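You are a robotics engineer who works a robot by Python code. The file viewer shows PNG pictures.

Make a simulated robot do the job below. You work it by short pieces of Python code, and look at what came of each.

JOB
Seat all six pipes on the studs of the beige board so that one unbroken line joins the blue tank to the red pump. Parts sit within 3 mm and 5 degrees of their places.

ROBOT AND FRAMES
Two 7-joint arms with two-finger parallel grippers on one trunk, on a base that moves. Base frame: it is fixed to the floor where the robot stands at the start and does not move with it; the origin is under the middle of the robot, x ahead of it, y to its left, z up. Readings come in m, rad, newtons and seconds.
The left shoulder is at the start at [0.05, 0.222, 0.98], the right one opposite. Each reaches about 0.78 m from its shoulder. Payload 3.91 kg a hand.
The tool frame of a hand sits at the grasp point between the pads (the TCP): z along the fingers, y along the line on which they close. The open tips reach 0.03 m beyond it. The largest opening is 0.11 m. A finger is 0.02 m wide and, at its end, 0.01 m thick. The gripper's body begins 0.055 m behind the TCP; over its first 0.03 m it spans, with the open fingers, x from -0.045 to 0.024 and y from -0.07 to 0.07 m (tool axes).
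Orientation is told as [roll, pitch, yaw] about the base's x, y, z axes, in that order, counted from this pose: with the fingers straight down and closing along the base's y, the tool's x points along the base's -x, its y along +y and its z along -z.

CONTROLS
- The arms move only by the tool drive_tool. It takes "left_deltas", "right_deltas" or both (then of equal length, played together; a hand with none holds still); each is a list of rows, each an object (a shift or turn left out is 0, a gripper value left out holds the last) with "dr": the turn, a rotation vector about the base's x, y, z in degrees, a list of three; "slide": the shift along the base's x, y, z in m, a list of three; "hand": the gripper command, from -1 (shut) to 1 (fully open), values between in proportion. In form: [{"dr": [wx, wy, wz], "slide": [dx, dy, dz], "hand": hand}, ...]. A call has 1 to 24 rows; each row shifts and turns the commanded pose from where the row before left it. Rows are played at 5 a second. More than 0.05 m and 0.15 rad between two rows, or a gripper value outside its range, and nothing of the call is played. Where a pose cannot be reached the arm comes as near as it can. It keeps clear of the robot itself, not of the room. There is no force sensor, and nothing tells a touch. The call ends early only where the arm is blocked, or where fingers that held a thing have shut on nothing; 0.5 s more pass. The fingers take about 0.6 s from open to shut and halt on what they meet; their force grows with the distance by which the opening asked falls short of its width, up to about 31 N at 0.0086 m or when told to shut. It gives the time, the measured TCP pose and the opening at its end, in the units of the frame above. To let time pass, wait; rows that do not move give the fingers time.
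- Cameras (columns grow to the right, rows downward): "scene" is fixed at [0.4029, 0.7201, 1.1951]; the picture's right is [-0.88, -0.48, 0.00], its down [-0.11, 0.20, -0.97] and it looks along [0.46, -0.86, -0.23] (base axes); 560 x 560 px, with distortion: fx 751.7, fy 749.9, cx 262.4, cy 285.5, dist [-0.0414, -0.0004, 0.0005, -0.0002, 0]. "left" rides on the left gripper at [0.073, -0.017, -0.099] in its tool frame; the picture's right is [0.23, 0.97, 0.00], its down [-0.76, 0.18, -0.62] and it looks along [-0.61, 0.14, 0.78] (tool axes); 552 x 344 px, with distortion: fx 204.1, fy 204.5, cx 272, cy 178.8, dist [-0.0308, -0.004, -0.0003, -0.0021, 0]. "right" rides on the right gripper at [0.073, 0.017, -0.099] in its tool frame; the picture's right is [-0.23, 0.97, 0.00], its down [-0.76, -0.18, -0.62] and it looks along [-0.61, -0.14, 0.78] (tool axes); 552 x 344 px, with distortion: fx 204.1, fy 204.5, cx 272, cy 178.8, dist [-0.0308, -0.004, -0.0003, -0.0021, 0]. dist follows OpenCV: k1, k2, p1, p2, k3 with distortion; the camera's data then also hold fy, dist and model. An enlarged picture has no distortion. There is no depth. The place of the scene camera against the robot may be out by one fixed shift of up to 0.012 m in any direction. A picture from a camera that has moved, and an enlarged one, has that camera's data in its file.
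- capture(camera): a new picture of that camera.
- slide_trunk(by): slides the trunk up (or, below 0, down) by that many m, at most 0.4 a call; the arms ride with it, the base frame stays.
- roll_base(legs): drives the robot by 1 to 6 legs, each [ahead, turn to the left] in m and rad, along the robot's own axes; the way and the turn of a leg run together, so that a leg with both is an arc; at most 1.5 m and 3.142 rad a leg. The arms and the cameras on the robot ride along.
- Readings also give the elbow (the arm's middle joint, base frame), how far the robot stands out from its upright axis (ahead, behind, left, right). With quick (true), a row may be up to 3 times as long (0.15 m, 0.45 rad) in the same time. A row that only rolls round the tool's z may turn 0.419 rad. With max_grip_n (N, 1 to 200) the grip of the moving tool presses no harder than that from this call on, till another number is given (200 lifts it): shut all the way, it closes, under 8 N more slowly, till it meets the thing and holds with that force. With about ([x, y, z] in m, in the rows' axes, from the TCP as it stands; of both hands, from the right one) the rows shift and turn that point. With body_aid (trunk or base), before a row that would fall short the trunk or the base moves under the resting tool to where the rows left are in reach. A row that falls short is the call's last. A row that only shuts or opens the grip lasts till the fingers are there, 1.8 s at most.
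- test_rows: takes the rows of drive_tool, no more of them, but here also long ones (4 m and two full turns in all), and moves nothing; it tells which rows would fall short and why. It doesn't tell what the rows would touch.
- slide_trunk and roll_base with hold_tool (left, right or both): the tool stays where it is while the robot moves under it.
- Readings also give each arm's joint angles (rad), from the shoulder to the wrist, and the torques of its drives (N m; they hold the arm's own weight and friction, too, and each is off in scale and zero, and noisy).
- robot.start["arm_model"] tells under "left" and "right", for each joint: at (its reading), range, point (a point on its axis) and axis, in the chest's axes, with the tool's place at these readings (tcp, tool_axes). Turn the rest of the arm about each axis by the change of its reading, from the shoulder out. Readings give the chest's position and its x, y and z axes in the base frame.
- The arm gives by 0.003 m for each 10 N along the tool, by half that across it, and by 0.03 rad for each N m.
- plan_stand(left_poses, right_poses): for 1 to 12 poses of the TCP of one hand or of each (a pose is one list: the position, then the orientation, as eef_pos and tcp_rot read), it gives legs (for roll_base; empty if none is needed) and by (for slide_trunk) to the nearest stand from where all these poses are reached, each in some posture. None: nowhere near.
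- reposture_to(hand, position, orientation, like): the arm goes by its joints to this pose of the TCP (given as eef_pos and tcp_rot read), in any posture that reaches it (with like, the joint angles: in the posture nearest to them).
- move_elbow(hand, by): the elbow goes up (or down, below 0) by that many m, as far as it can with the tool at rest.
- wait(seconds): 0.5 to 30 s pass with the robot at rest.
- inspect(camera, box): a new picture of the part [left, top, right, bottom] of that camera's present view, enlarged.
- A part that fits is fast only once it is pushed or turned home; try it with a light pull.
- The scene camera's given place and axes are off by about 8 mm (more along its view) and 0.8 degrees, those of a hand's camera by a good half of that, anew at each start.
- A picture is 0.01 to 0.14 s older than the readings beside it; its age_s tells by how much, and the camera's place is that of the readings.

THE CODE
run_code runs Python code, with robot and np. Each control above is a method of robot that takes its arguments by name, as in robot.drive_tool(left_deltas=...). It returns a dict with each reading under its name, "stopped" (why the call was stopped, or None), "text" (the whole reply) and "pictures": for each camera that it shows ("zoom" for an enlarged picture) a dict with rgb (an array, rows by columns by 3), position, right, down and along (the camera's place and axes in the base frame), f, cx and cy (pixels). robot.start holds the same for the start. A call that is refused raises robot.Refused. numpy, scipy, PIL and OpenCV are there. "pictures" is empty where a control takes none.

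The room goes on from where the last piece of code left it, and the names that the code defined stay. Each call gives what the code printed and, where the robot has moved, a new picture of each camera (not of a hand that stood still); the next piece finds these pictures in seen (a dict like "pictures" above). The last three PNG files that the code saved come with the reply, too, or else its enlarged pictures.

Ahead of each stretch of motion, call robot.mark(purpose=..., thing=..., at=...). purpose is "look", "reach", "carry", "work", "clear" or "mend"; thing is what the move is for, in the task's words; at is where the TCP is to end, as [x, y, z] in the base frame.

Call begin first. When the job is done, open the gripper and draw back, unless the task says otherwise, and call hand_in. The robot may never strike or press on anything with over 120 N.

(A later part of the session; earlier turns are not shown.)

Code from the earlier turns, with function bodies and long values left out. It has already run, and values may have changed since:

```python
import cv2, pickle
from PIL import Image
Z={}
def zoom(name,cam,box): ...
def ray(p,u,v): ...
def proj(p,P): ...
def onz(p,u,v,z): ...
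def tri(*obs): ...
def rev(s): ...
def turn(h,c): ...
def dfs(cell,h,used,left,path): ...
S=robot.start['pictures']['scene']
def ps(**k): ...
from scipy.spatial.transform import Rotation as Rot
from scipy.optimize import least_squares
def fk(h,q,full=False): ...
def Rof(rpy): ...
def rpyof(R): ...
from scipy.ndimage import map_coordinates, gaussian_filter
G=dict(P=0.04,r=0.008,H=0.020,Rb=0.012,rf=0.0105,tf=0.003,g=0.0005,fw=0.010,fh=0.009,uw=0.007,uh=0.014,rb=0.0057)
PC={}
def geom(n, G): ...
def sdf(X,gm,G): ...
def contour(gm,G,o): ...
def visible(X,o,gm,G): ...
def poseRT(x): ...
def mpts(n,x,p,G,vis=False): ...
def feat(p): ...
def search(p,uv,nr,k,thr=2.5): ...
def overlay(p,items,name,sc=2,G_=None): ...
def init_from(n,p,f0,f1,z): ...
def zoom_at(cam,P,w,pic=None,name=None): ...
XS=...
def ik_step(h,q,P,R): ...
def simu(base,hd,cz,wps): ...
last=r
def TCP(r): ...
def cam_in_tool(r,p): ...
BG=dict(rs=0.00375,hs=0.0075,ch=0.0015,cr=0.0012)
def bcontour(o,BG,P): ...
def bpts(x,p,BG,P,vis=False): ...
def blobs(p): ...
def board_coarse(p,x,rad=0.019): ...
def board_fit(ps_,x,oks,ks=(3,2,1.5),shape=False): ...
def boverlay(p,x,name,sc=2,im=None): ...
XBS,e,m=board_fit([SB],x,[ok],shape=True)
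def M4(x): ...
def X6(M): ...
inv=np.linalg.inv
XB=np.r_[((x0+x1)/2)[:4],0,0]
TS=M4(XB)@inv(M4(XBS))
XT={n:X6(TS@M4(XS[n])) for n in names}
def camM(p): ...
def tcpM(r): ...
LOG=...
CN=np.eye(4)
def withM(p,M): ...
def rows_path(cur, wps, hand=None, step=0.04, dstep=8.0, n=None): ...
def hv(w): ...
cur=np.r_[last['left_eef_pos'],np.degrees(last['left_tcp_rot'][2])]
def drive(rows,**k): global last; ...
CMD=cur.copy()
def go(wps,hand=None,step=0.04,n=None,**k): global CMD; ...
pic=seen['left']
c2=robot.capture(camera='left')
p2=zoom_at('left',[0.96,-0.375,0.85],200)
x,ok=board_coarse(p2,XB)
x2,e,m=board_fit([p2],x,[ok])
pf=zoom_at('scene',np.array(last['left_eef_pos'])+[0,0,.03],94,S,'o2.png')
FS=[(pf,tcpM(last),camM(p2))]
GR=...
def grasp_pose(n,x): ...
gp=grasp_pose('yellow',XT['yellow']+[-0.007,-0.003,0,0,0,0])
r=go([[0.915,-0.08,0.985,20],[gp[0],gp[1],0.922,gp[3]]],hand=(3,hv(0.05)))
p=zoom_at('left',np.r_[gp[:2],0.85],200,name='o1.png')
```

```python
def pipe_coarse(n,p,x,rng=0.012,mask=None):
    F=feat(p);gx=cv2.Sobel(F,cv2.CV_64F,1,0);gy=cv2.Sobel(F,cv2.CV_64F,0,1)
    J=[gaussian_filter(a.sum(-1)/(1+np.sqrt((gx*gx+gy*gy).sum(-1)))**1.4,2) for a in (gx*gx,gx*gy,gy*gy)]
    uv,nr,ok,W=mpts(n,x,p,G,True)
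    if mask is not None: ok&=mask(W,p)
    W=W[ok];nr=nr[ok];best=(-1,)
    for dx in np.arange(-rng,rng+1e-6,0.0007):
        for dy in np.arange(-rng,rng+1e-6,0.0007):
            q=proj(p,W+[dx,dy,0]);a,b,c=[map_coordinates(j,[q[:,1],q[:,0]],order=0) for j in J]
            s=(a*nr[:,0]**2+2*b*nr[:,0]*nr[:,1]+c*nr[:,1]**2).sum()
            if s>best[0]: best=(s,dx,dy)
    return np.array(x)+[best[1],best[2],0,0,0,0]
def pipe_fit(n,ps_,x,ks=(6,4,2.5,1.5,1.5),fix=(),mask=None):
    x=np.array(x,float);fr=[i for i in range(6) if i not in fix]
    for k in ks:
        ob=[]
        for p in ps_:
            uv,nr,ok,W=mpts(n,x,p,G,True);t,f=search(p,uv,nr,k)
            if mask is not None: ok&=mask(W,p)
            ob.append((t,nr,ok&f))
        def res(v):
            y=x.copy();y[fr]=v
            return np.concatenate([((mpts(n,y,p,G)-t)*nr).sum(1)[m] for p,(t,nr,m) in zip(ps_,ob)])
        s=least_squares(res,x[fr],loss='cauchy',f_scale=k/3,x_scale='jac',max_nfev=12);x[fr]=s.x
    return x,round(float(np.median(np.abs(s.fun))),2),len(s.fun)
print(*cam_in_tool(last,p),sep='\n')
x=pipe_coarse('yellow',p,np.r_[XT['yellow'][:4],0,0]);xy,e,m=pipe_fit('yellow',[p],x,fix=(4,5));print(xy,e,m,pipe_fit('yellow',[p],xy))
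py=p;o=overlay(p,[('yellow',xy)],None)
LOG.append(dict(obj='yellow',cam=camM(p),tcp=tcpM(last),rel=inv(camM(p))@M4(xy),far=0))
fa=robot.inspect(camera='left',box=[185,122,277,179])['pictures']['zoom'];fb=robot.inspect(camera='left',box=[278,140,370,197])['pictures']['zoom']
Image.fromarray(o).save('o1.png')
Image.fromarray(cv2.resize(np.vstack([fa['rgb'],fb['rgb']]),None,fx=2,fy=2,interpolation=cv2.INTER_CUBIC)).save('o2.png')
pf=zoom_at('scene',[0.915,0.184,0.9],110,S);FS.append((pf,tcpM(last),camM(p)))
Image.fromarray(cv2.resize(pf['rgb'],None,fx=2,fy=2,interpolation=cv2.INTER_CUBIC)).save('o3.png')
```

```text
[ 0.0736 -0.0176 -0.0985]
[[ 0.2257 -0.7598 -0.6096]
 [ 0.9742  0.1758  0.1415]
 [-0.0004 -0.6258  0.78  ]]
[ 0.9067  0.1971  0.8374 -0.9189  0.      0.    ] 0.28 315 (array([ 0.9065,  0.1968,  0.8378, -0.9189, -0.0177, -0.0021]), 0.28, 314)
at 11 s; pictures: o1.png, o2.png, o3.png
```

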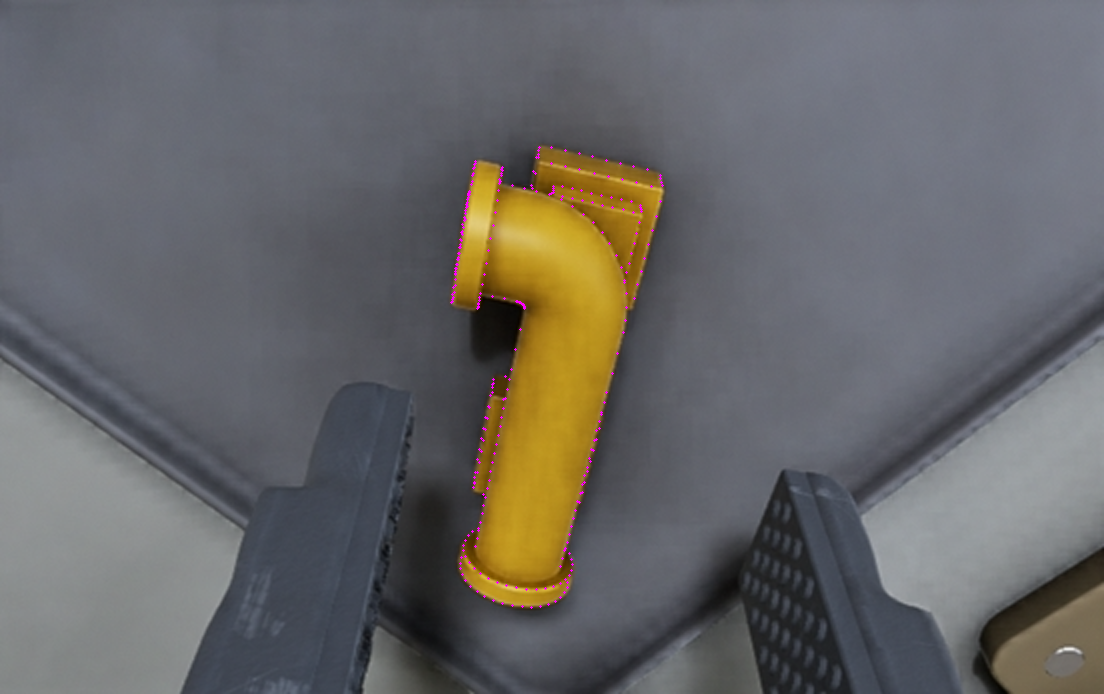

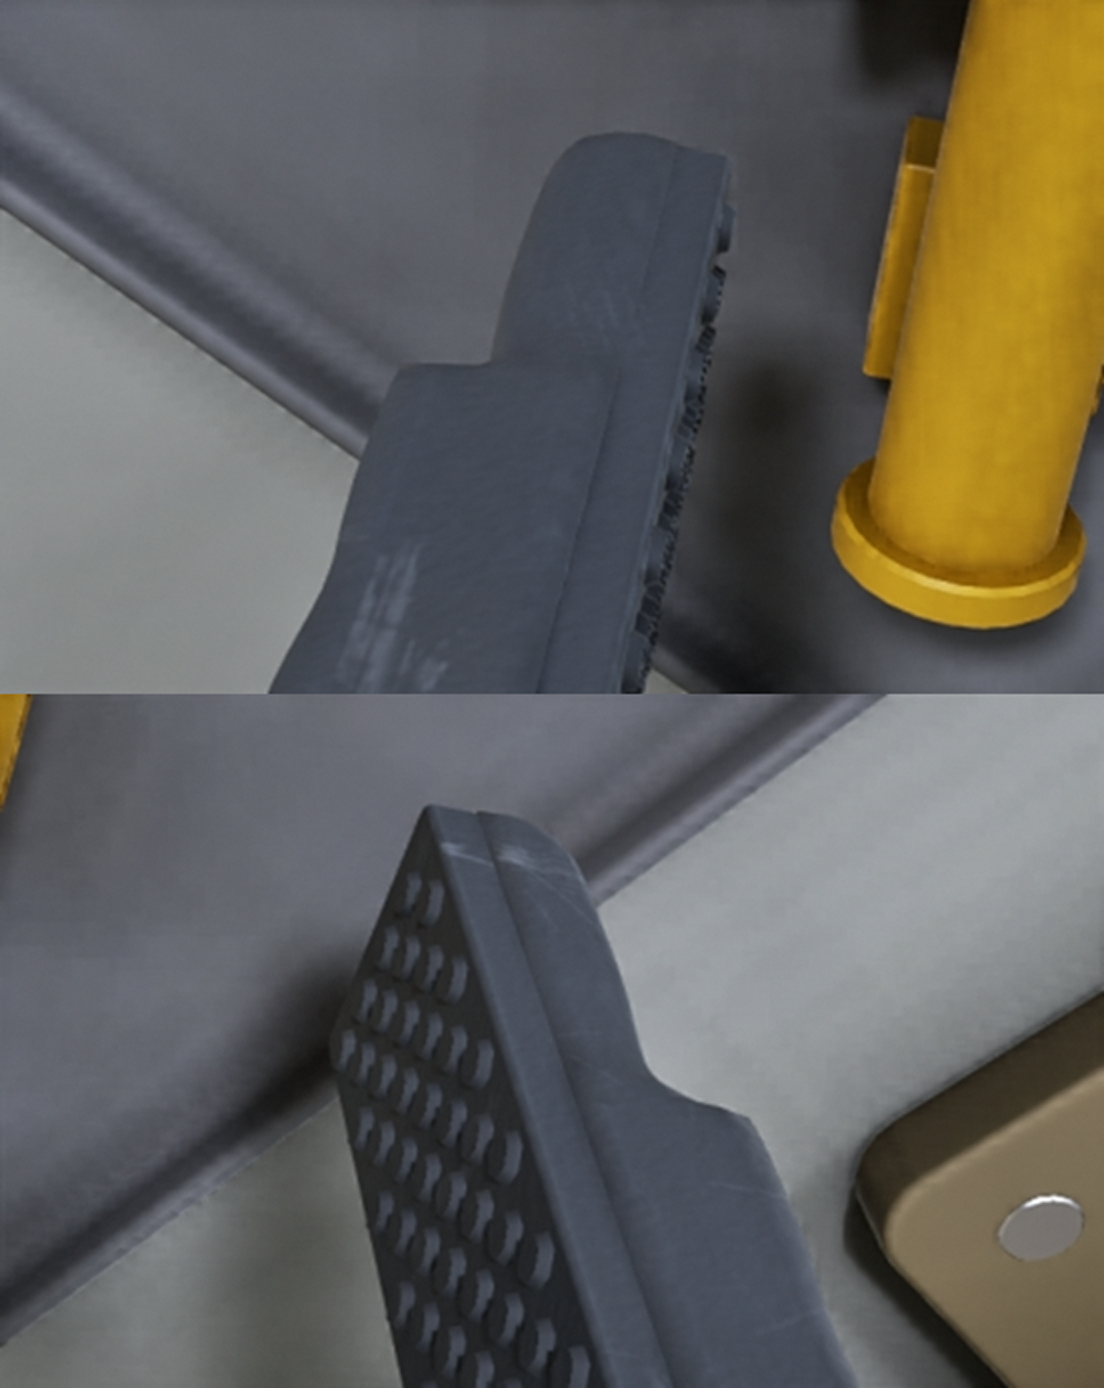

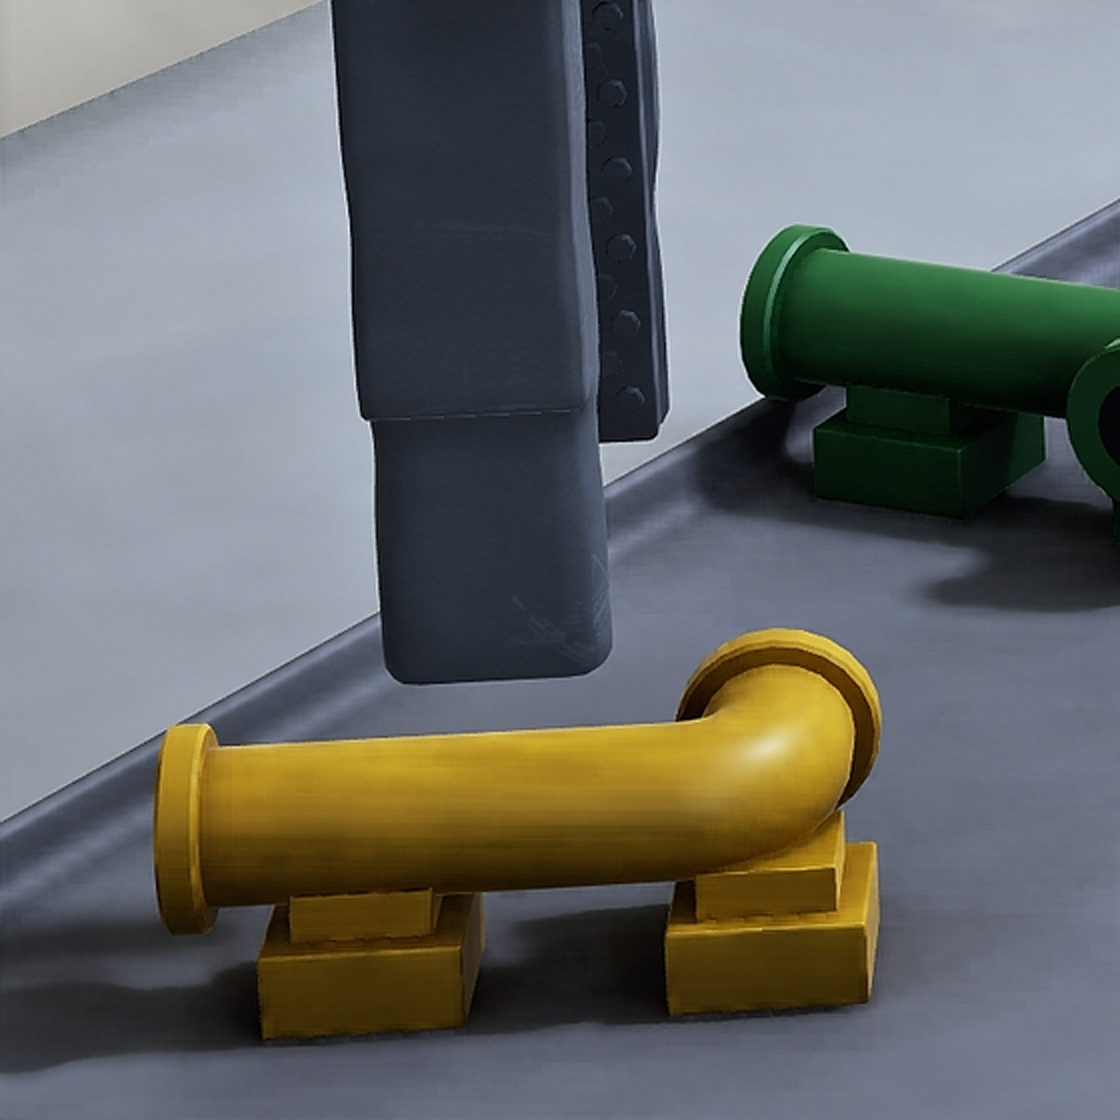

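```python
h2=lambda u,v:((u+.5)/2-.5,(v+.5)/2-.5)
ob=[(fa,h2(726,155),1,-1,.0503),(fb,h2(428,111),1,1,.0503),(fb,h2(329,356),-1,1,.0503),(p2,h2(472,288),1,-1,.1097),(p2,h2(470,412),-1,-1,.1097),(Z['g2'],(133,44),1,1,.1097),(Z['g2'],(97,108),-1,1,.1097)]
# scene camera placed against the yellow pipe / board
pS=withM(pf,TS@camM(pf));xs_,e,m=pipe_fit('yellow',[pS],np.r_[XT['yellow'][:4],0,0],fix=(4,5));print(xs_,e)
Ms=TS@camM(pf);Ms[:3,3]+=xy[:3]-xs_[:3]
Ms0=M4(x2)@inv(M4(XBS))@camM(FS[0][0])
def dM(v):
    M=np.eye(4);M[:3,:3]=Rot.from_rotvec(v[3:6]).as_matrix();M[:3,3]=v[:3];return M
def mount(v):
    C=CN.copy();C[:3,3]+=v[:3];C[:3,:3]=Rot.from_rotvec(v[3:6]).as_matrix()@C[:3,:3];return C
def res(v,ws=1):
    C=mount(v);o=[]
    for p,q,sx,sy,w in ob: o+=list((proj(withM(p,C),[sx*v[7],sy*(w/2+v[6]),0.03])[0]-q)/p['f']*0.15/0.0002)
    Tl=camM(py)@inv(C);P=(Tl@[v[7],-.0503/2-v[6],.03,1])[:3];o+=list(ws*(proj(withM(pf,Ms),P)[0]-h2(659,439))/pf['f']*.8/0.0004)
    Tl=camM(p2)@inv(C)
    for sx,q in ((-1,(292,431)),(1,(362,436))):
        P=(Tl@[sx*v[7],-.1097/2-v[6],.03,1])[:3];o+=list(ws*(proj(withM(FS[0][0],Ms0),P)[0]-q)/FS[0][0]['f']*1.2/0.0005)
    return np.r_[o,v[3:5]/0.002,v[5]/0.006,v[6]/0.001,(v[7]-.0098)/0.0005]
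for ws in (0,1):
    s=least_squares(res,np.r_[np.zeros(7),.01],args=(ws,),x_scale=1e-3);print(s.x*1000,np.round(s.fun,1))
CT=mount(s.x);print(CT)
Tt=camM(py)@inv(CN);print('tool from camera',Tt[:3,3],np.degrees(rpyof(Tt[:3,:3])),last['left_eef_pos'],CMD)
print('pipe',X6(Tt@CT@LOG[-1]['rel']))
for l in LOG[:3]: print('board',X6(l['cam']@inv(CN)@CT@l['rel']),X6(l['tcp']@CT@l['rel']))
```

```text
[ 0.9086  0.1946  0.8364 -0.9248  0.      0.    ] 0.46
[ 5.5597 -5.252  -5.7614  1.1344 -0.1247  5.4786  0.902   9.7124] [ 1.5  0.4  0.7  0.7  0.7 -0.4 -0.4 -1.3 -1.   1.2 -1.5  0.3 -0.  -0.8 -0.  -0.   0.  -0.  -0.  -0.   0.6 -0.1  0.9  0.9 -0.2]
[ 5.8327 -5.2749 -6.2846  1.7557 -0.3446  4.9014  1.0673  9.7871] [ 1.2 -0.2  1.1  0.4  0.8 -0.3 -0.2 -2.  -0.9  1.  -1.6  0.1 -0.4 -0.7 -1.3  0.5  0.2 -1.8 -2.1 -1.1  0.9 -0.2  0.8  1.1 -0. ]
[[ 0.2244 -0.7629 -0.6063  0.0788]
 [ 0.9745  0.1773  0.1375 -0.0223]
 [ 0.0025 -0.6217  0.7833 -0.1053]
 [ 0.      0.      0.      1.    ]]
tool from camera [0.9044 0.1935 0.9231] [-0.1555  0.0685 36.2964] [0.9041, 0.1941, 0.9232] [ 0.907   0.1945  0.922  36.5018]
pipe [ 0.9057  0.1889  0.8437 -0.9238  0.0003 -0.0018]
board [ 0.8954 -0.3008  0.8511  0.0259 -0.0024  0.0007] [ 0.8968 -0.2994  0.8536  0.0268 -0.002   0.0004]
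board [ 0.8925 -0.2979  0.8521  0.0285  0.0001  0.0017] [ 0.8919 -0.2974  0.8529  0.0276  0.0003  0.0022]
board [ 0.8931 -0.2997  0.8518  0.0256 -0.0014 -0.0002] [ 0.8931 -0.2992  0.8536  0.0264 -0.0029  0.003 ]
at 11 s; pictures: none, as the robot has not moved
```

```python
def look():
    global PIC,TT
    PIC=robot.capture(camera='left')['pictures']['left'];TT=camM(PIC)@inv(CN);return TT
def cz(P,w,name=None):
    p=zoom_at('left',P,w,withM(PIC,TT@CT),name);return withM(p,TT@CT)
def pose4(T,near):
    y=np.degrees(rpyof(T[:3,:3])[2]);return np.r_[T[:3,3],near+(y-near+180)%360-180]
def go(wps,hand=None,step=0.04,n=None,tilt=None,**k):
    global CMD
    look();rows=rows_path(pose4(TT,CMD[3]),wps,hand,step,n=n)
    if tilt is not None:
        for r_ in rows: r_['dr'][0]+=float(tilt[0])/len(rows);r_['dr'][1]+=float(tilt[1])/len(rows)
    r=drive(rows,**k);CMD=np.array(wps[-1],float);look()
    print(' tool',pose4(TT,CMD[3]),'err',np.round((pose4(TT,CMD[3])-CMD)*[1e3,1e3,1e3,1],2),'tilt',np.round(np.degrees(Rot.from_matrix(TT[:3,:3]@Rof([0,0,np.radians(pose4(TT,0)[3])]).T).as_rotvec())[:2],2))
    if r['stopped']: print(r['text'])
    return r
def fmask(W,p):
    # False where a finger or the gripper body hides the point
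    Ti=inv(TT);X=W@Ti[:3,:3].T+Ti[:3,3];o=Ti[:3,:3]@p['position']+Ti[:3,3];w=last['left_grip_width']/2;ok=np.ones(len(X),bool);m=0.0008
    bx=[([-.045,-.07,-.09],[.024,.07,-.053])]
    for s in (1,-1):
        for t,z0,z1 in ((.011,0,.03),(.0155,-.06,.005)):
            ys=sorted([s*(w-.0002),s*(w+t)]);bx.append(([-.0105-m,ys[0],z0],[.0105+m,ys[1],z1+m]))
    d=o-X
    for lo,hi in bx:
        a=(np.array(lo)-X)/d;b=(np.array(hi)-X)/d;t0=np.minimum(a,b).max(1);t1=np.maximum(a,b).min(1);ok&=~((t1>np.maximum(t0,0))&(t0<1))
    return ok
XP={'yellow':X6(Tt@CT@LOG[-1]['rel'])};XB=np.r_[X6(LOG[2]['cam']@inv(CN)@CT@LOG[2]['rel'])[:4],0,0]
gp=grasp_pose('yellow',XP['yellow']);print(gp)
robot.mark(purpose='reach',thing='yellow pipe',at=list(gp[:3]))
go([gp],hand=(0,hv(0.036)),step=0.015)
def see_pipe(n,x,w=250,fix=(),rng=0.004,name='o1.png'):
    p=cz(x[:3]+[0,0,.015],w);x=pipe_coarse(n,p,x,rng,fmask);x,e,m=pipe_fit(n,[p],x,fix=fix,mask=fmask)
    if name: overlay(p,[(n,x)],name)
    Tl=inv(M4(x))@TT;print(n,x,e,m,'| tip in pipe frame mm',np.round((Tl@[0,0,.03,1])[:3]*1e3,2),'rpy',np.round(np.degrees(rpyof(Tl[:3,:3])),2))
    return x,p
x,p=see_pipe('yellow',XP['yellow'],fix=(4,5))
```

```text
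[ 0.9105  0.1925  0.8857 37.0693]
stopped None | tcp [0.9114, 0.191, 0.8861] [-0.17  0.29 37.53] w 0.0363 
 q [1.733, 2.293, -1.717, 1.082, -1.649, 1.499, -2.573] 
 tq [-4.78, -1.65, 3.19, -0.45, 0.06, -0.17, 0.0] chest [0.271, -0.1698, 1.131]
 tool [ 0.9119  0.1906  0.8849 37.4853] err [ 1.43 -1.88 -0.77  0.42] tilt [-0.16  0.03]
yellow [ 0.9057  0.1886  0.8425 -0.9258  0.0003 -0.0018] 0.44 292 | tip in pipe frame mm [ 2.2   6.1  12.38] rpy [-0.01  0.14 90.53]
at 12 s; pictures: scene, left, o1.png
```

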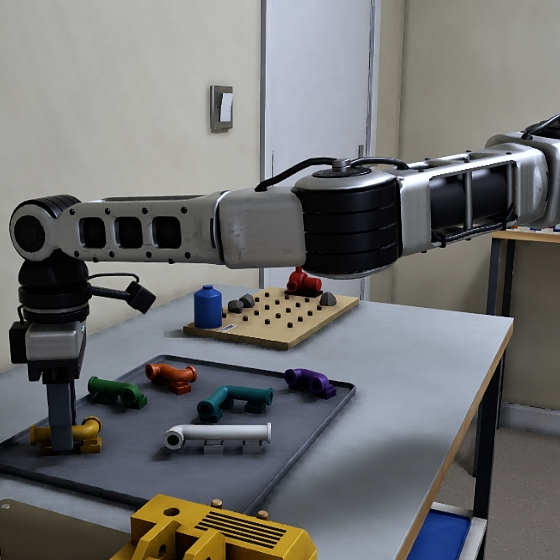

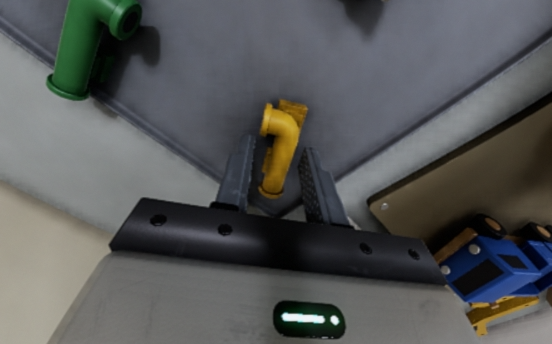

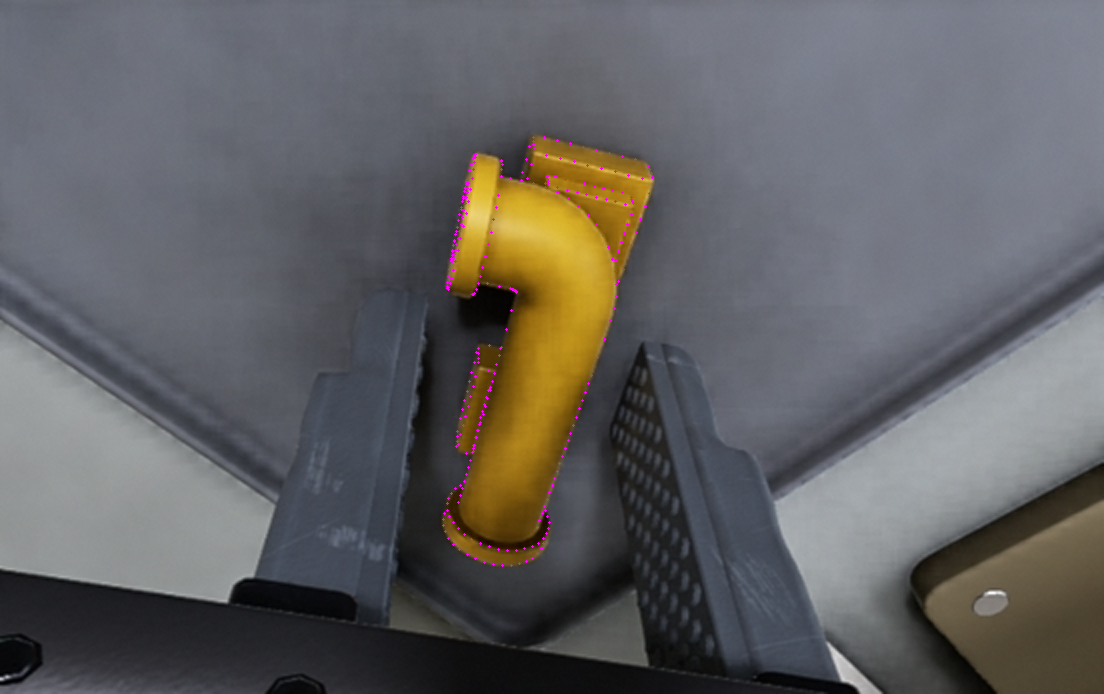

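```python
XP['yellow']=x;gp=grasp_pose('yellow',x)
go([gp],hand=(0,hv(0.025)))
x,p=see_pipe('yellow',x,fix=(4,5),name=None)
tip=(inv(M4(x))@TT@[0,0,.03,1])[:3]
if abs(tip[0])<0.0011:
    drive([{'hand':-1}],max_grip_n=25);look()
    x,p=see_pipe('yellow',x)
    ps1=zoom_at('scene',XS['yellow'][:3]+[0,0,.02],94,S,'o2.png')
```

```text
stopped None | tcp [0.9119, 0.1935, 0.8839] [-0.17  0.11 37.01] w 0.0253 
 q [1.735, 2.293, -1.721, 1.072, -1.649, 1.497, -2.59] 
 tq [-4.6, -1.46, 3.28, -0.22, 0.09, -0.08, 0.01] chest [0.271, -0.1698, 1.131]
 tool [ 0.9106  0.1937  0.8827 36.8975] err [ 0.04  1.49 -1.8  -0.06] tilt [-0.17  0.12]
yellow [ 0.9047  0.1897  0.8413 -0.929   0.0003 -0.0018] 0.45 267 | tip in pipe frame mm [ 0.35  7.   11.4 ] rpy [ 0.04  0.22 90.13]
stopped None | tcp [0.9118, 0.1935, 0.8841] [-0.17  0.11 37.01] w 0.0146 
 q [1.733, 2.293, -1.719, 1.073, -1.649, 1.497, -2.59] 
 tq [-5.31, -1.7, 2.86, -0.57, 0.08, -0.09, -0.07] chest [0.271, -0.1698, 1.131]
yellow [ 0.9048  0.1898  0.8408 -0.9161 -0.0031  0.0089] 0.36 211 | tip in pipe frame mm [ 0.22  6.71 12.15] rpy [-0.57  0.02 89.39]
at 14 s; pictures: scene, left, o1.png, o2.png
```

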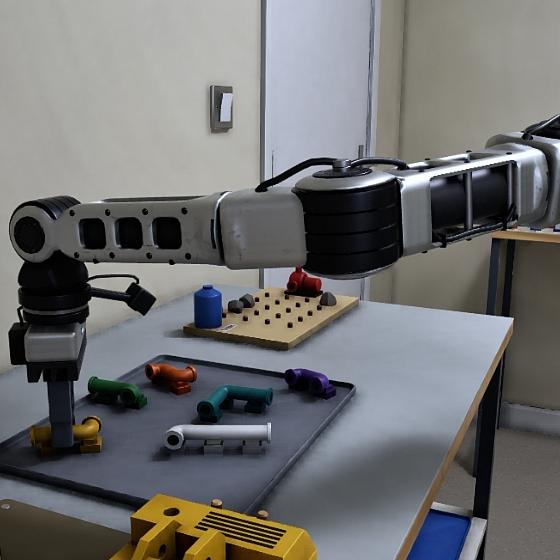

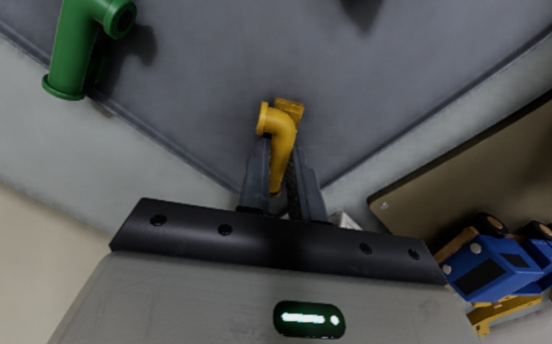

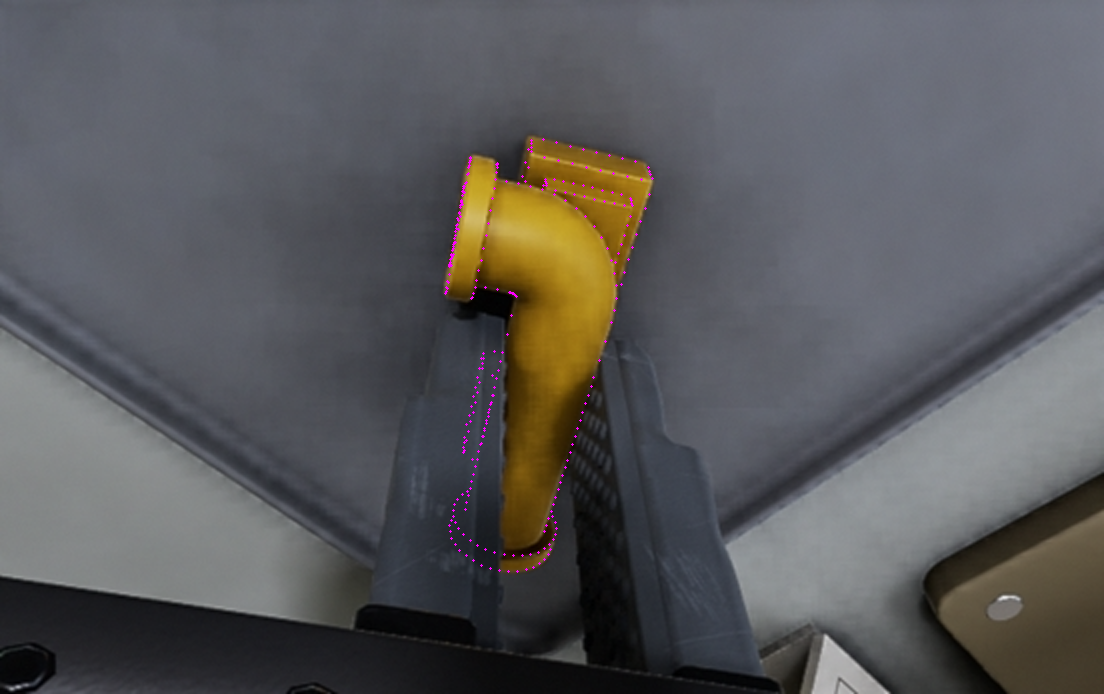

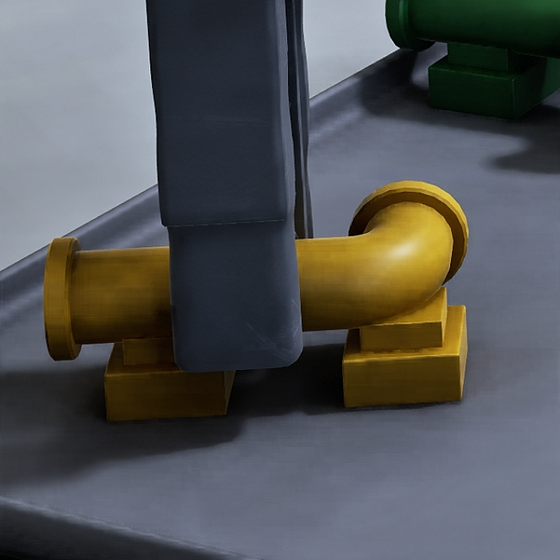

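```python
def placeM(n):
    M=np.eye(4);M[:3,3]=np.mean([[c[0]*G['P'],-c[1]*G['P'],0] for c,_,_ in PC[n]],0);return M
HOLD=inv(TT)@M4(x)
def place_pose(n,dz,near):
    T=M4(XB)@placeM(n)@inv(HOLD);w=pose4(T,near)
    R=Rof([0,0,np.radians(w[3])]);w[:3]=(M4(XB)@placeM(n))[:3,3]-R@HOLD[:3,3]+[0,0,dz];return w
pp=place_pose('yellow',0.02,90);c=pose4(TT,CMD[3]);print(pp)
robot.mark(purpose='carry',thing='yellow pipe',at=list(pp[:3]-[0,0,.02]))
go([c+[0,-.005,.04,0],[c[0],c[1]-0.08,0.955,c[3]+8],[pp[0],pp[1]+0.07,0.955,pp[3]-6],pp]);
pb=cz(M4(XB)[:3,3]+[.04,-.08,0],330,'o1.png');ps1=zoom_at('scene',(M4(XBS)@placeM('yellow'))[:3,3]+[0,0,.02],94,S,'o2.png')
```

```text
[ 0.9348 -0.3519  0.914  90.8614]
stopped None | tcp [0.935, -0.3524, 0.9151] [ 0.06  0.17 90.58] w 0.0146 
 q [1.566, 1.232, -1.655, 1.236, -1.543, 1.484, -0.442] 
 tq [9.96, 0.61, 4.38, -0.65, 0.03, -0.14, -0.09] chest [0.2722, -0.1689, 1.1296]
 tool [ 0.9352 -0.3516  0.9126 90.552 ] err [ 0.38  0.27 -1.33 -0.31] tilt [-0.05  0.02]
at 18 s; pictures: scene, left, o1.png, o2.png
```

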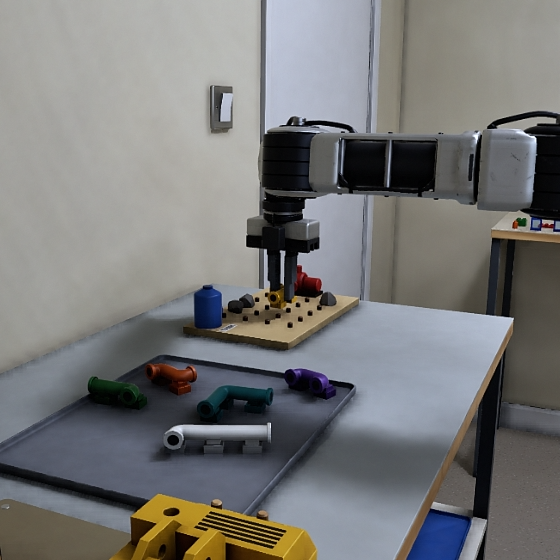

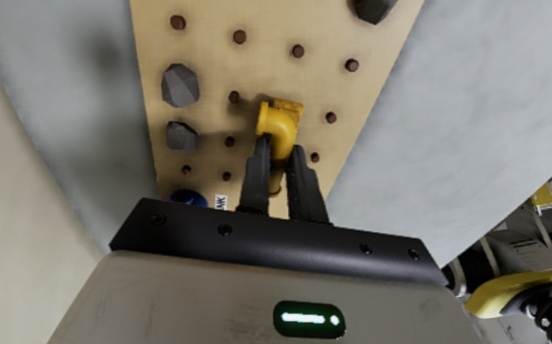

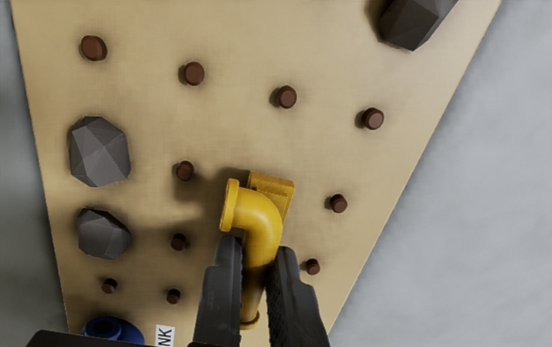

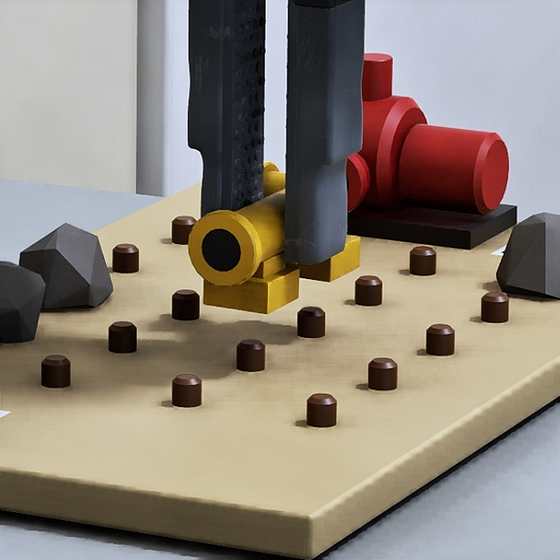

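```python
PLACED={}
def hidden_by(W,p,items):
    ok=np.ones(len(W),bool)
    for n,M in items:
        Mi=inv(M);ok&=visible(W@Mi[:3,:3].T+Mi[:3,3],Mi[:3,:3]@p['position']+Mi[:3,3],geom(n,G),G)
    return ok
OBST=[([.12,-.04,.008],.018),([.12,-.08,.008],.018),([0,-.16,.008],.018)]+[([.12,.053,z],.023) for z in (.005,.025,.043)]+[([.08,-.205,.022],.022),([.055,-.205,.02],.018),([.08,-.205,.045],.008)]
def clear_of(W,p,MB):
    ok=np.ones(len(W),bool);d=p['position']-W;d/=np.linalg.norm(d,axis=1)[:,None]
    for c,r in OBST:
        v=(MB@np.r_[c,1])[:3]-W;t=(v*d).sum(1);ok&=~((t>0)&(np.linalg.norm(v-d*t[:,None],axis=1)<r))
    return ok
def fit_board_all(ps_,x,held,ks=(7,4,2.5,1.5,1.5)):
    x=np.array(x,float);x00=x.copy()
    for k in ks:
        MB=M4(x);items=[(n,MB@M) for n,M in PLACED.items()]+held;ob=[]
        for p in ps_:
            uv,nr,ok,W=bpts(x,p,BG,G['P'],True);ok&=fmask(W,p)&hidden_by(W,p,items)&clear_of(W,p,MB)
            t,f=search(p,uv,nr,k,6);ob.append((None,p,t,nr,ok&f))
            for n,M in PLACED.items():
                uv,nr,ok,W=mpts(n,X6(MB@M),p,G,True)
                if ok.sum()<10: continue
                ok&=fmask(W,p)&hidden_by(W,p,[i for i in items if i[0]!=n])&clear_of(W,p,MB)
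                t,f=search(p,uv,nr,k);ob.append((n,p,t,nr,ok&f))
        def res(v):
            return np.concatenate([(((bpts(v,p,BG,G['P']) if n is None else mpts(n,X6(M4(v)@PLACED[n]),p,G))-t)*nr).sum(1)[m]*(1 if n is None else .6) for n,p,t,nr,m in ob]+[(v-x00)[4:]/0.003*.5])
        s=least_squares(res,x,loss='cauchy',f_scale=k/3,x_scale='jac',max_nfev=10);x=s.x
    return x,round(float(np.median(np.abs(s.fun))),2),len(s.fun)
def show(n,M):
    e=X6(inv(placeM(n))@M);return f'dxyz mm {np.round(e[:3]*1e3,2)} yaw,roll,pitch deg {np.round(np.degrees(e[3:]),2)}'
def measure(n,guess=None,pics=True):
    global HOLD,XBn,EB,LASTP
    look();Mp=guess if guess is not None else TT@HOLD
    box=lambda b:withM(robot.inspect(camera='left',box=b)['pictures']['zoom'],TT@CT)
    pw=box([110,0,440,206]);pn=cz(Mp[:3,3]+[0,0,.015],260 if n in('white','teal') else 200)
    xp,e,m=pipe_fit(n,[pn],X6(Mp),mask=fmask)
    XBn,eb,mb=fit_board_all([pw],XB,[(n,M4(xp))]);MB=M4(XBn)
    XBn,eb,mb=fit_board_all([pw,pn],XBn,[(n,M4(xp))],ks=(2,1.5));MB=M4(XBn)
    print('board',XBn,eb,mb);print(' hand :',show(n,inv(MB)@M4(xp)),e,m)
    q=zoom_at('scene',(M4(XBS)@inv(MB)@M4(xp))[:3,3]+[0,0,.012],94,S);q=withM(q,MB@inv(M4(XBS))@camM(q))
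    xj,e,m=pipe_fit(n,[pn,q],xp,ks=(4,2.5,1.5,1.5),mask=fmask);EB=inv(MB)@M4(xj);print(' joint:',show(n,EB),e,m)
    HOLD=inv(TT)@M4(xj);Tl=inv(HOLD);print(' tip in pipe frame',np.round((Tl@[0,0,.03,1])[:3]*1e3,2),np.round(np.degrees(rpyof(Tl[:3,:3])),2),'tip over board',np.round((inv(MB)@TT@[0,0,.03,1])[2]*1e3,2))
    LASTP=(pw,pn,q)
    if pics:
        it=[(k,X6(MB@M)) for k,M in PLACED.items()]
        a=boverlay(pw,XBn,None,1,overlay(pw,it,None,1));b=overlay(pn,[(n,xj)],None,1);c_=overlay(q,[(n,xj)],None,1)
        c_=cv2.resize(c_,(694,694),interpolation=cv2.INTER_CUBIC)
        Image.fromarray(np.hstack([np.vstack([a,b]),c_])).save('m.png')
    return X6(inv(placeM(n))@EB)
err=measure('yellow')
```

```text
board [ 0.8936 -0.2986  0.8519  0.0285 -0.0016  0.0001] 0.24 329
 hand : dxyz mm [ 0.59 -1.18 19.12] yaw,roll,pitch deg [-0.89  0.32 -1.3 ] 0.29 206
 joint: dxyz mm [ 0.47 -1.1  18.82] yaw,roll,pitch deg [-0.89  0.17 -1.01] 0.27 394
 tip in pipe frame [-0.38  6.83 11.79] [ 1.03  0.12 89.82] tip over board 30.62
at 18 s; pictures: m.png
```

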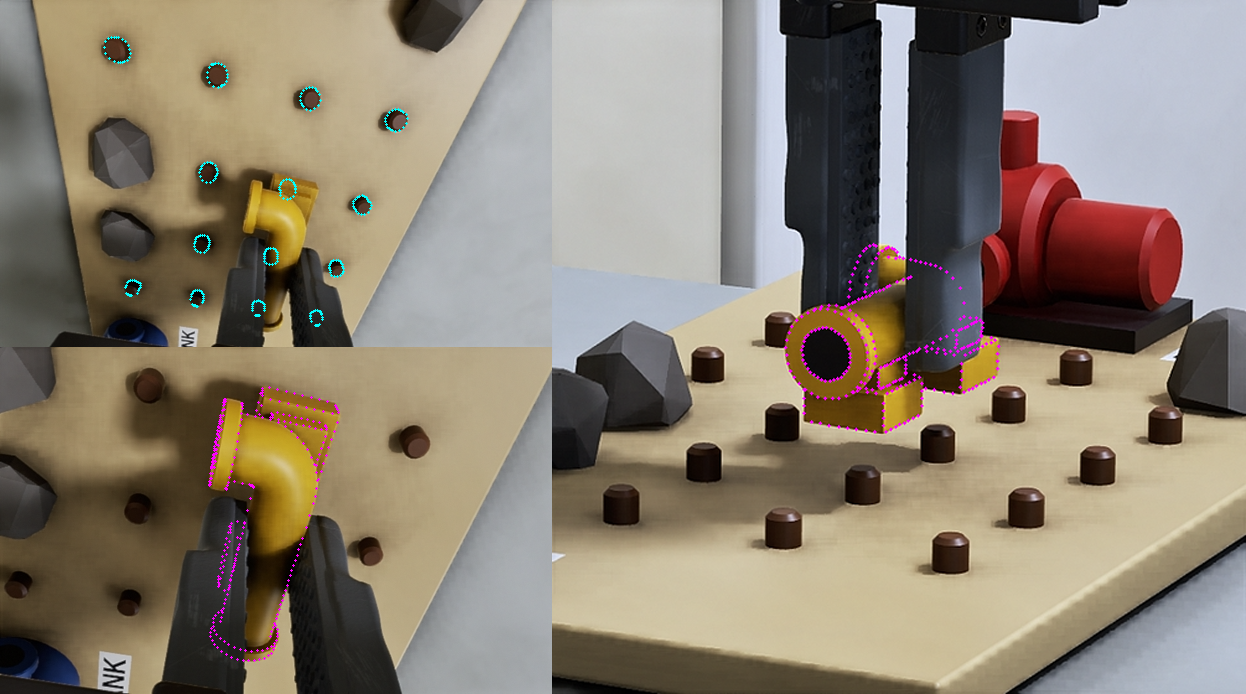

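```python
XB=np.r_[0.8934,-0.299,0.8519,0.027,0,0]
def lower(err,z,n=2,gain=1.0,tilt=0.0,**k):
    Rb=Rot.from_euler('z',XB[3]).as_matrix()
    d=Rb@np.r_[-gain*err[:2],z-err[2]];w=Rb@np.r_[-tilt*err[4],-tilt*err[5],-gain*err[3]]
    d=d-np.cross(w,TT[:3,:3]@HOLD[:3,3])
    r=drive([{'slide':[float(a) for a in d/n],'dr':[float(a) for a in np.degrees(w)/n]} for _ in range(n)],**k)
    if r['stopped']: print(r['text'])
lower(err,0.009,tilt=0.7);err=measure('yellow')
```

```text
stopped None | tcp [0.936, -0.3509, 0.9043] [ 0.74 -0.06 91.27] w 0.0146 
 q [1.545, 1.225, -1.658, 1.22, -1.531, 1.468, -0.438] 
 tq [9.8, -0.18, 3.46, -1.29, 0.08, -0.14, -0.09] chest [0.2722, -0.169, 1.1296]
board [ 0.8939 -0.2981  0.8516  0.0266 -0.0009 -0.0005] 0.25 306
 hand : dxyz mm [ 0.33 -0.6   9.74] yaw,roll,pitch deg [-0.13  0.53 -0.59] 0.25 192
 joint: dxyz mm [ 0.09 -0.58  9.55] yaw,roll,pitch deg [ 0.01  0.37 -0.15] 0.28 389
 tip in pipe frame [-0.29  6.87 11.71] [ 0.9   0.1  89.72] tip over board 21.31
at 18 s; pictures: scene, left, m.png
```

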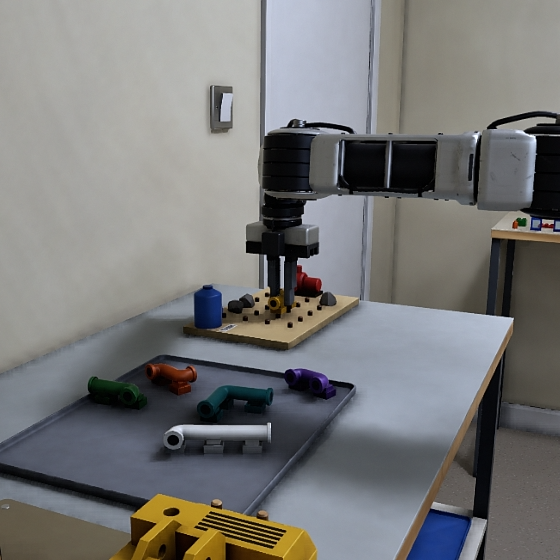

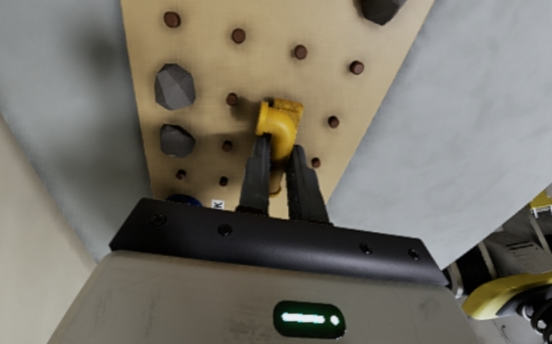

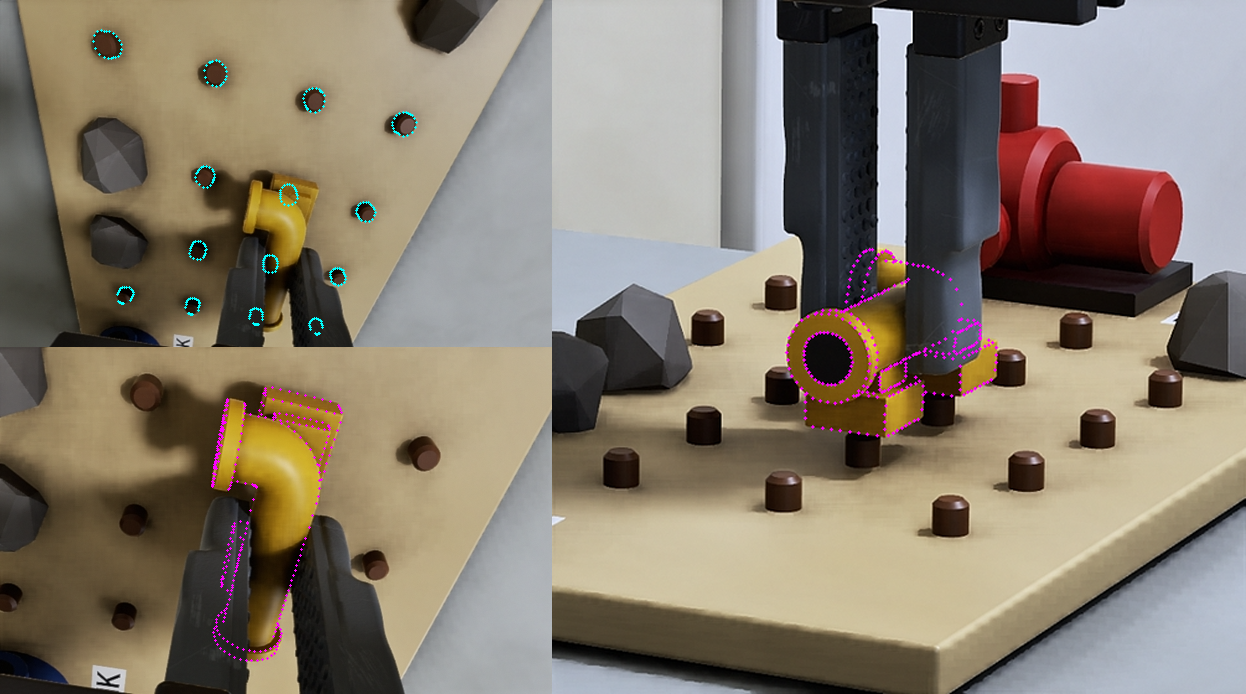

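```python
robot.mark(purpose='work',thing='yellow pipe',at=list(TT[:3,3]-[0,0,err[2]]))
lower(err,-0.0015,n=3,gain=0.8);err=measure('yellow')
```

```text
stopped None | tcp [0.9356, -0.349, 0.8956] [ 0.8  0.  91.5] w 0.0146 
 q [1.524, 1.223, -1.662, 1.211, -1.525, 1.445, -0.445] 
 tq [9.38, 1.51, 3.3, -2.21, -0.49, -0.27, -0.14] chest [0.272, -0.1691, 1.1296]
board [ 0.8944 -0.2983  0.8517  0.0278 -0.001  -0.001 ] 0.24 302
 hand : dxyz mm [ 0.69 -0.27  1.44] yaw,roll,pitch deg [-0.22 -0.3  -0.1 ] 0.32 206
 joint: dxyz mm [0.38 0.3  0.3 ] yaw,roll,pitch deg [-0.08  0.2   0.27] 0.41 398
 tip in pipe frame [-0.26  6.83 11.76] [ 0.64  0.02 89.82] tip over board 12.09
at 19 s; pictures: scene, left, m.png
```

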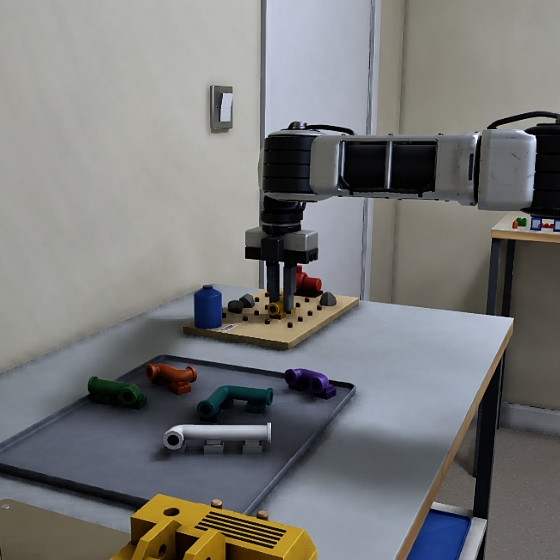

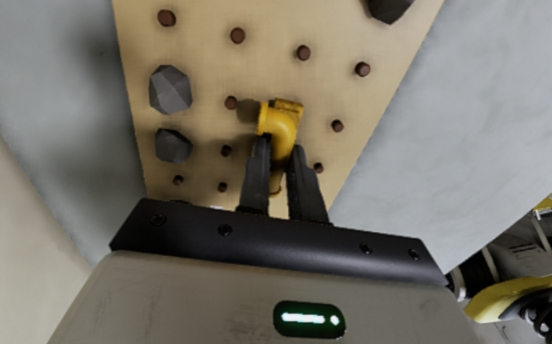

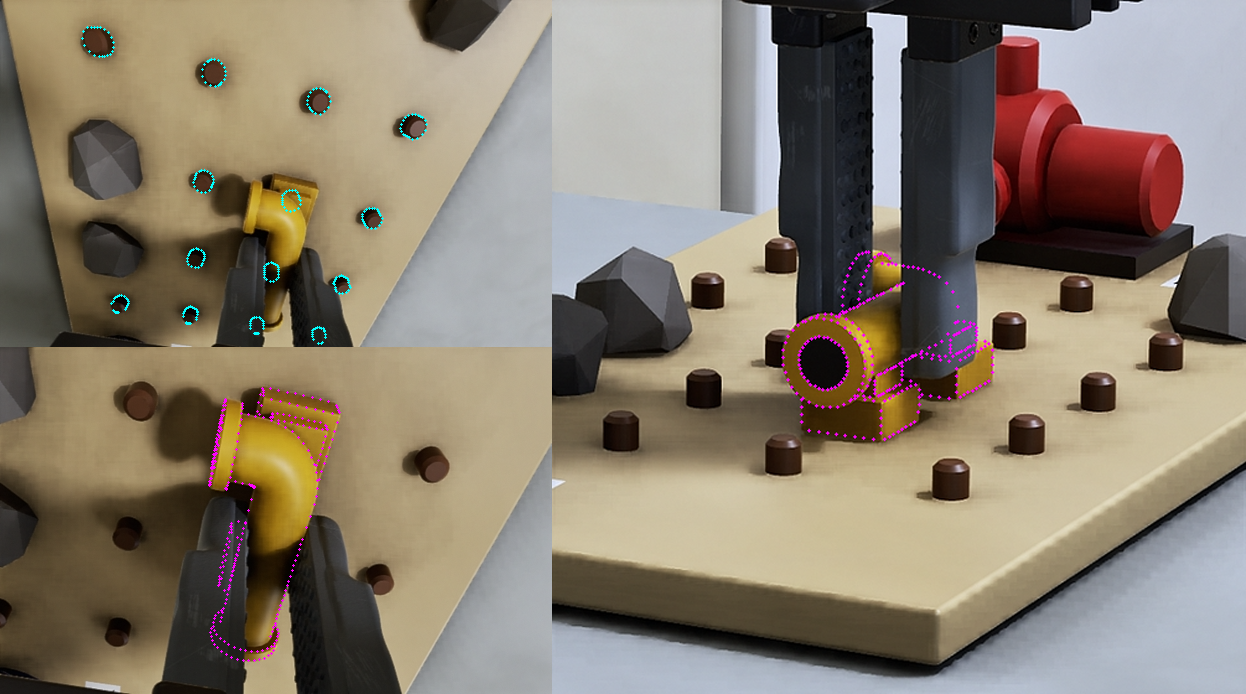

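```python
drive([{'slide':[0,0,-0.0035]}]);err=measure('yellow');qa=LASTP[2]
```

```text
stopped None | tcp [0.9354, -0.3489, 0.8953] [ 0.63  0.17 91.44] w 0.0146 
 q [1.52, 1.223, -1.66, 1.213, -1.527, 1.44, -0.445] 
 tq [6.75, 0.31, 1.66, -1.1, -0.1, -0.31, 0.04] chest [0.2716, -0.1695, 1.1306]
board [ 0.8934 -0.2984  0.8516  0.0272 -0.0017 -0.0012] 0.24 302
 hand : dxyz mm [ 0.61 -0.23  1.15] yaw,roll,pitch deg [-0.21 -0.39 -0.09] 0.33 202
 joint: dxyz mm [0.21 0.36 0.03] yaw,roll,pitch deg [-0.14  0.12  0.5 ] 0.29 397
 tip in pipe frame [-0.18  6.77 11.81] [ 0.24  0.07 89.9 ] tip over board 11.86
at 20 s; pictures: scene, m.png
```

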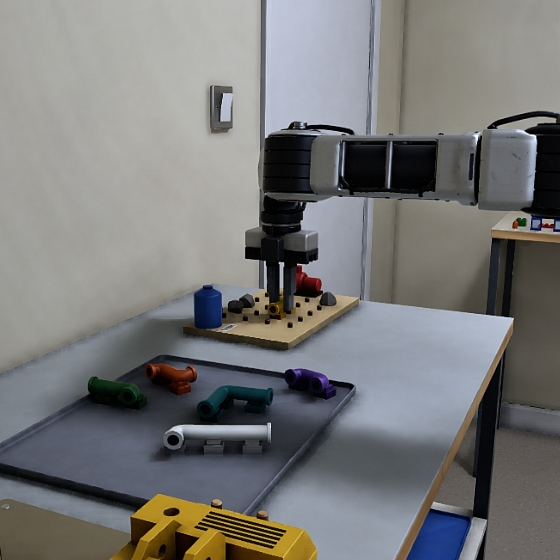

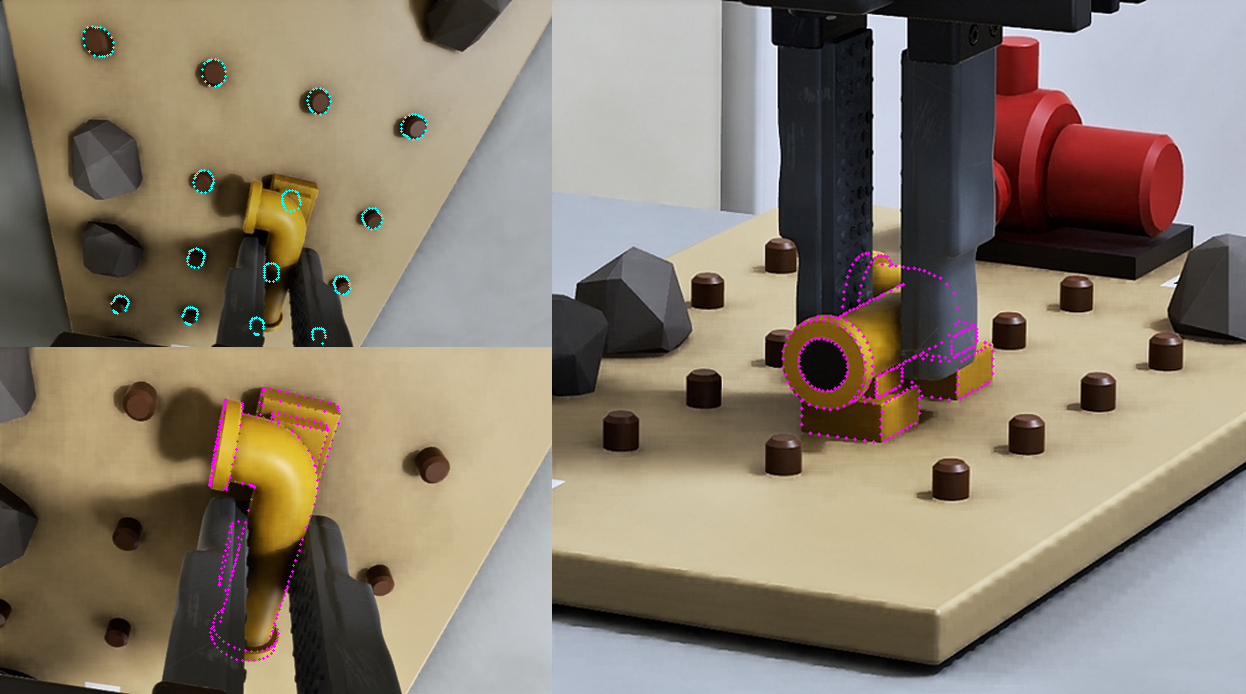

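```python
drive([{'slide':[0,0,0.0037]},{'slide':[0,0,0.0037]}]);err=measure('yellow');qb=LASTP[2]
```

```text
stopped None | tcp [0.9363, -0.3497, 0.8966] [ 0.92 -0.11 91.33] w 0.0146 
 q [1.525, 1.225, -1.656, 1.213, -1.527, 1.452, -0.445] 
 tq [10.86, 1.86, 3.69, -1.64, -0.53, -0.13, -0.08] chest [0.2716, -0.1703, 1.1305]
board [ 0.894  -0.2978  0.8517  0.0259 -0.0009 -0.0022] 0.25 305
 hand : dxyz mm [ 0.73 -0.15  3.43] yaw,roll,pitch deg [-0.14 -0.07 -0.22] 0.32 208
 joint: dxyz mm [ 0.79 -0.43  3.06] yaw,roll,pitch deg [-0.27 -1.21 -0.26] 0.47 347
 tip in pipe frame [-0.59  7.28 11.36] [ 1.19 -1.45 90.05] tip over board 14.26
at 21 s; pictures: scene, m.png
```

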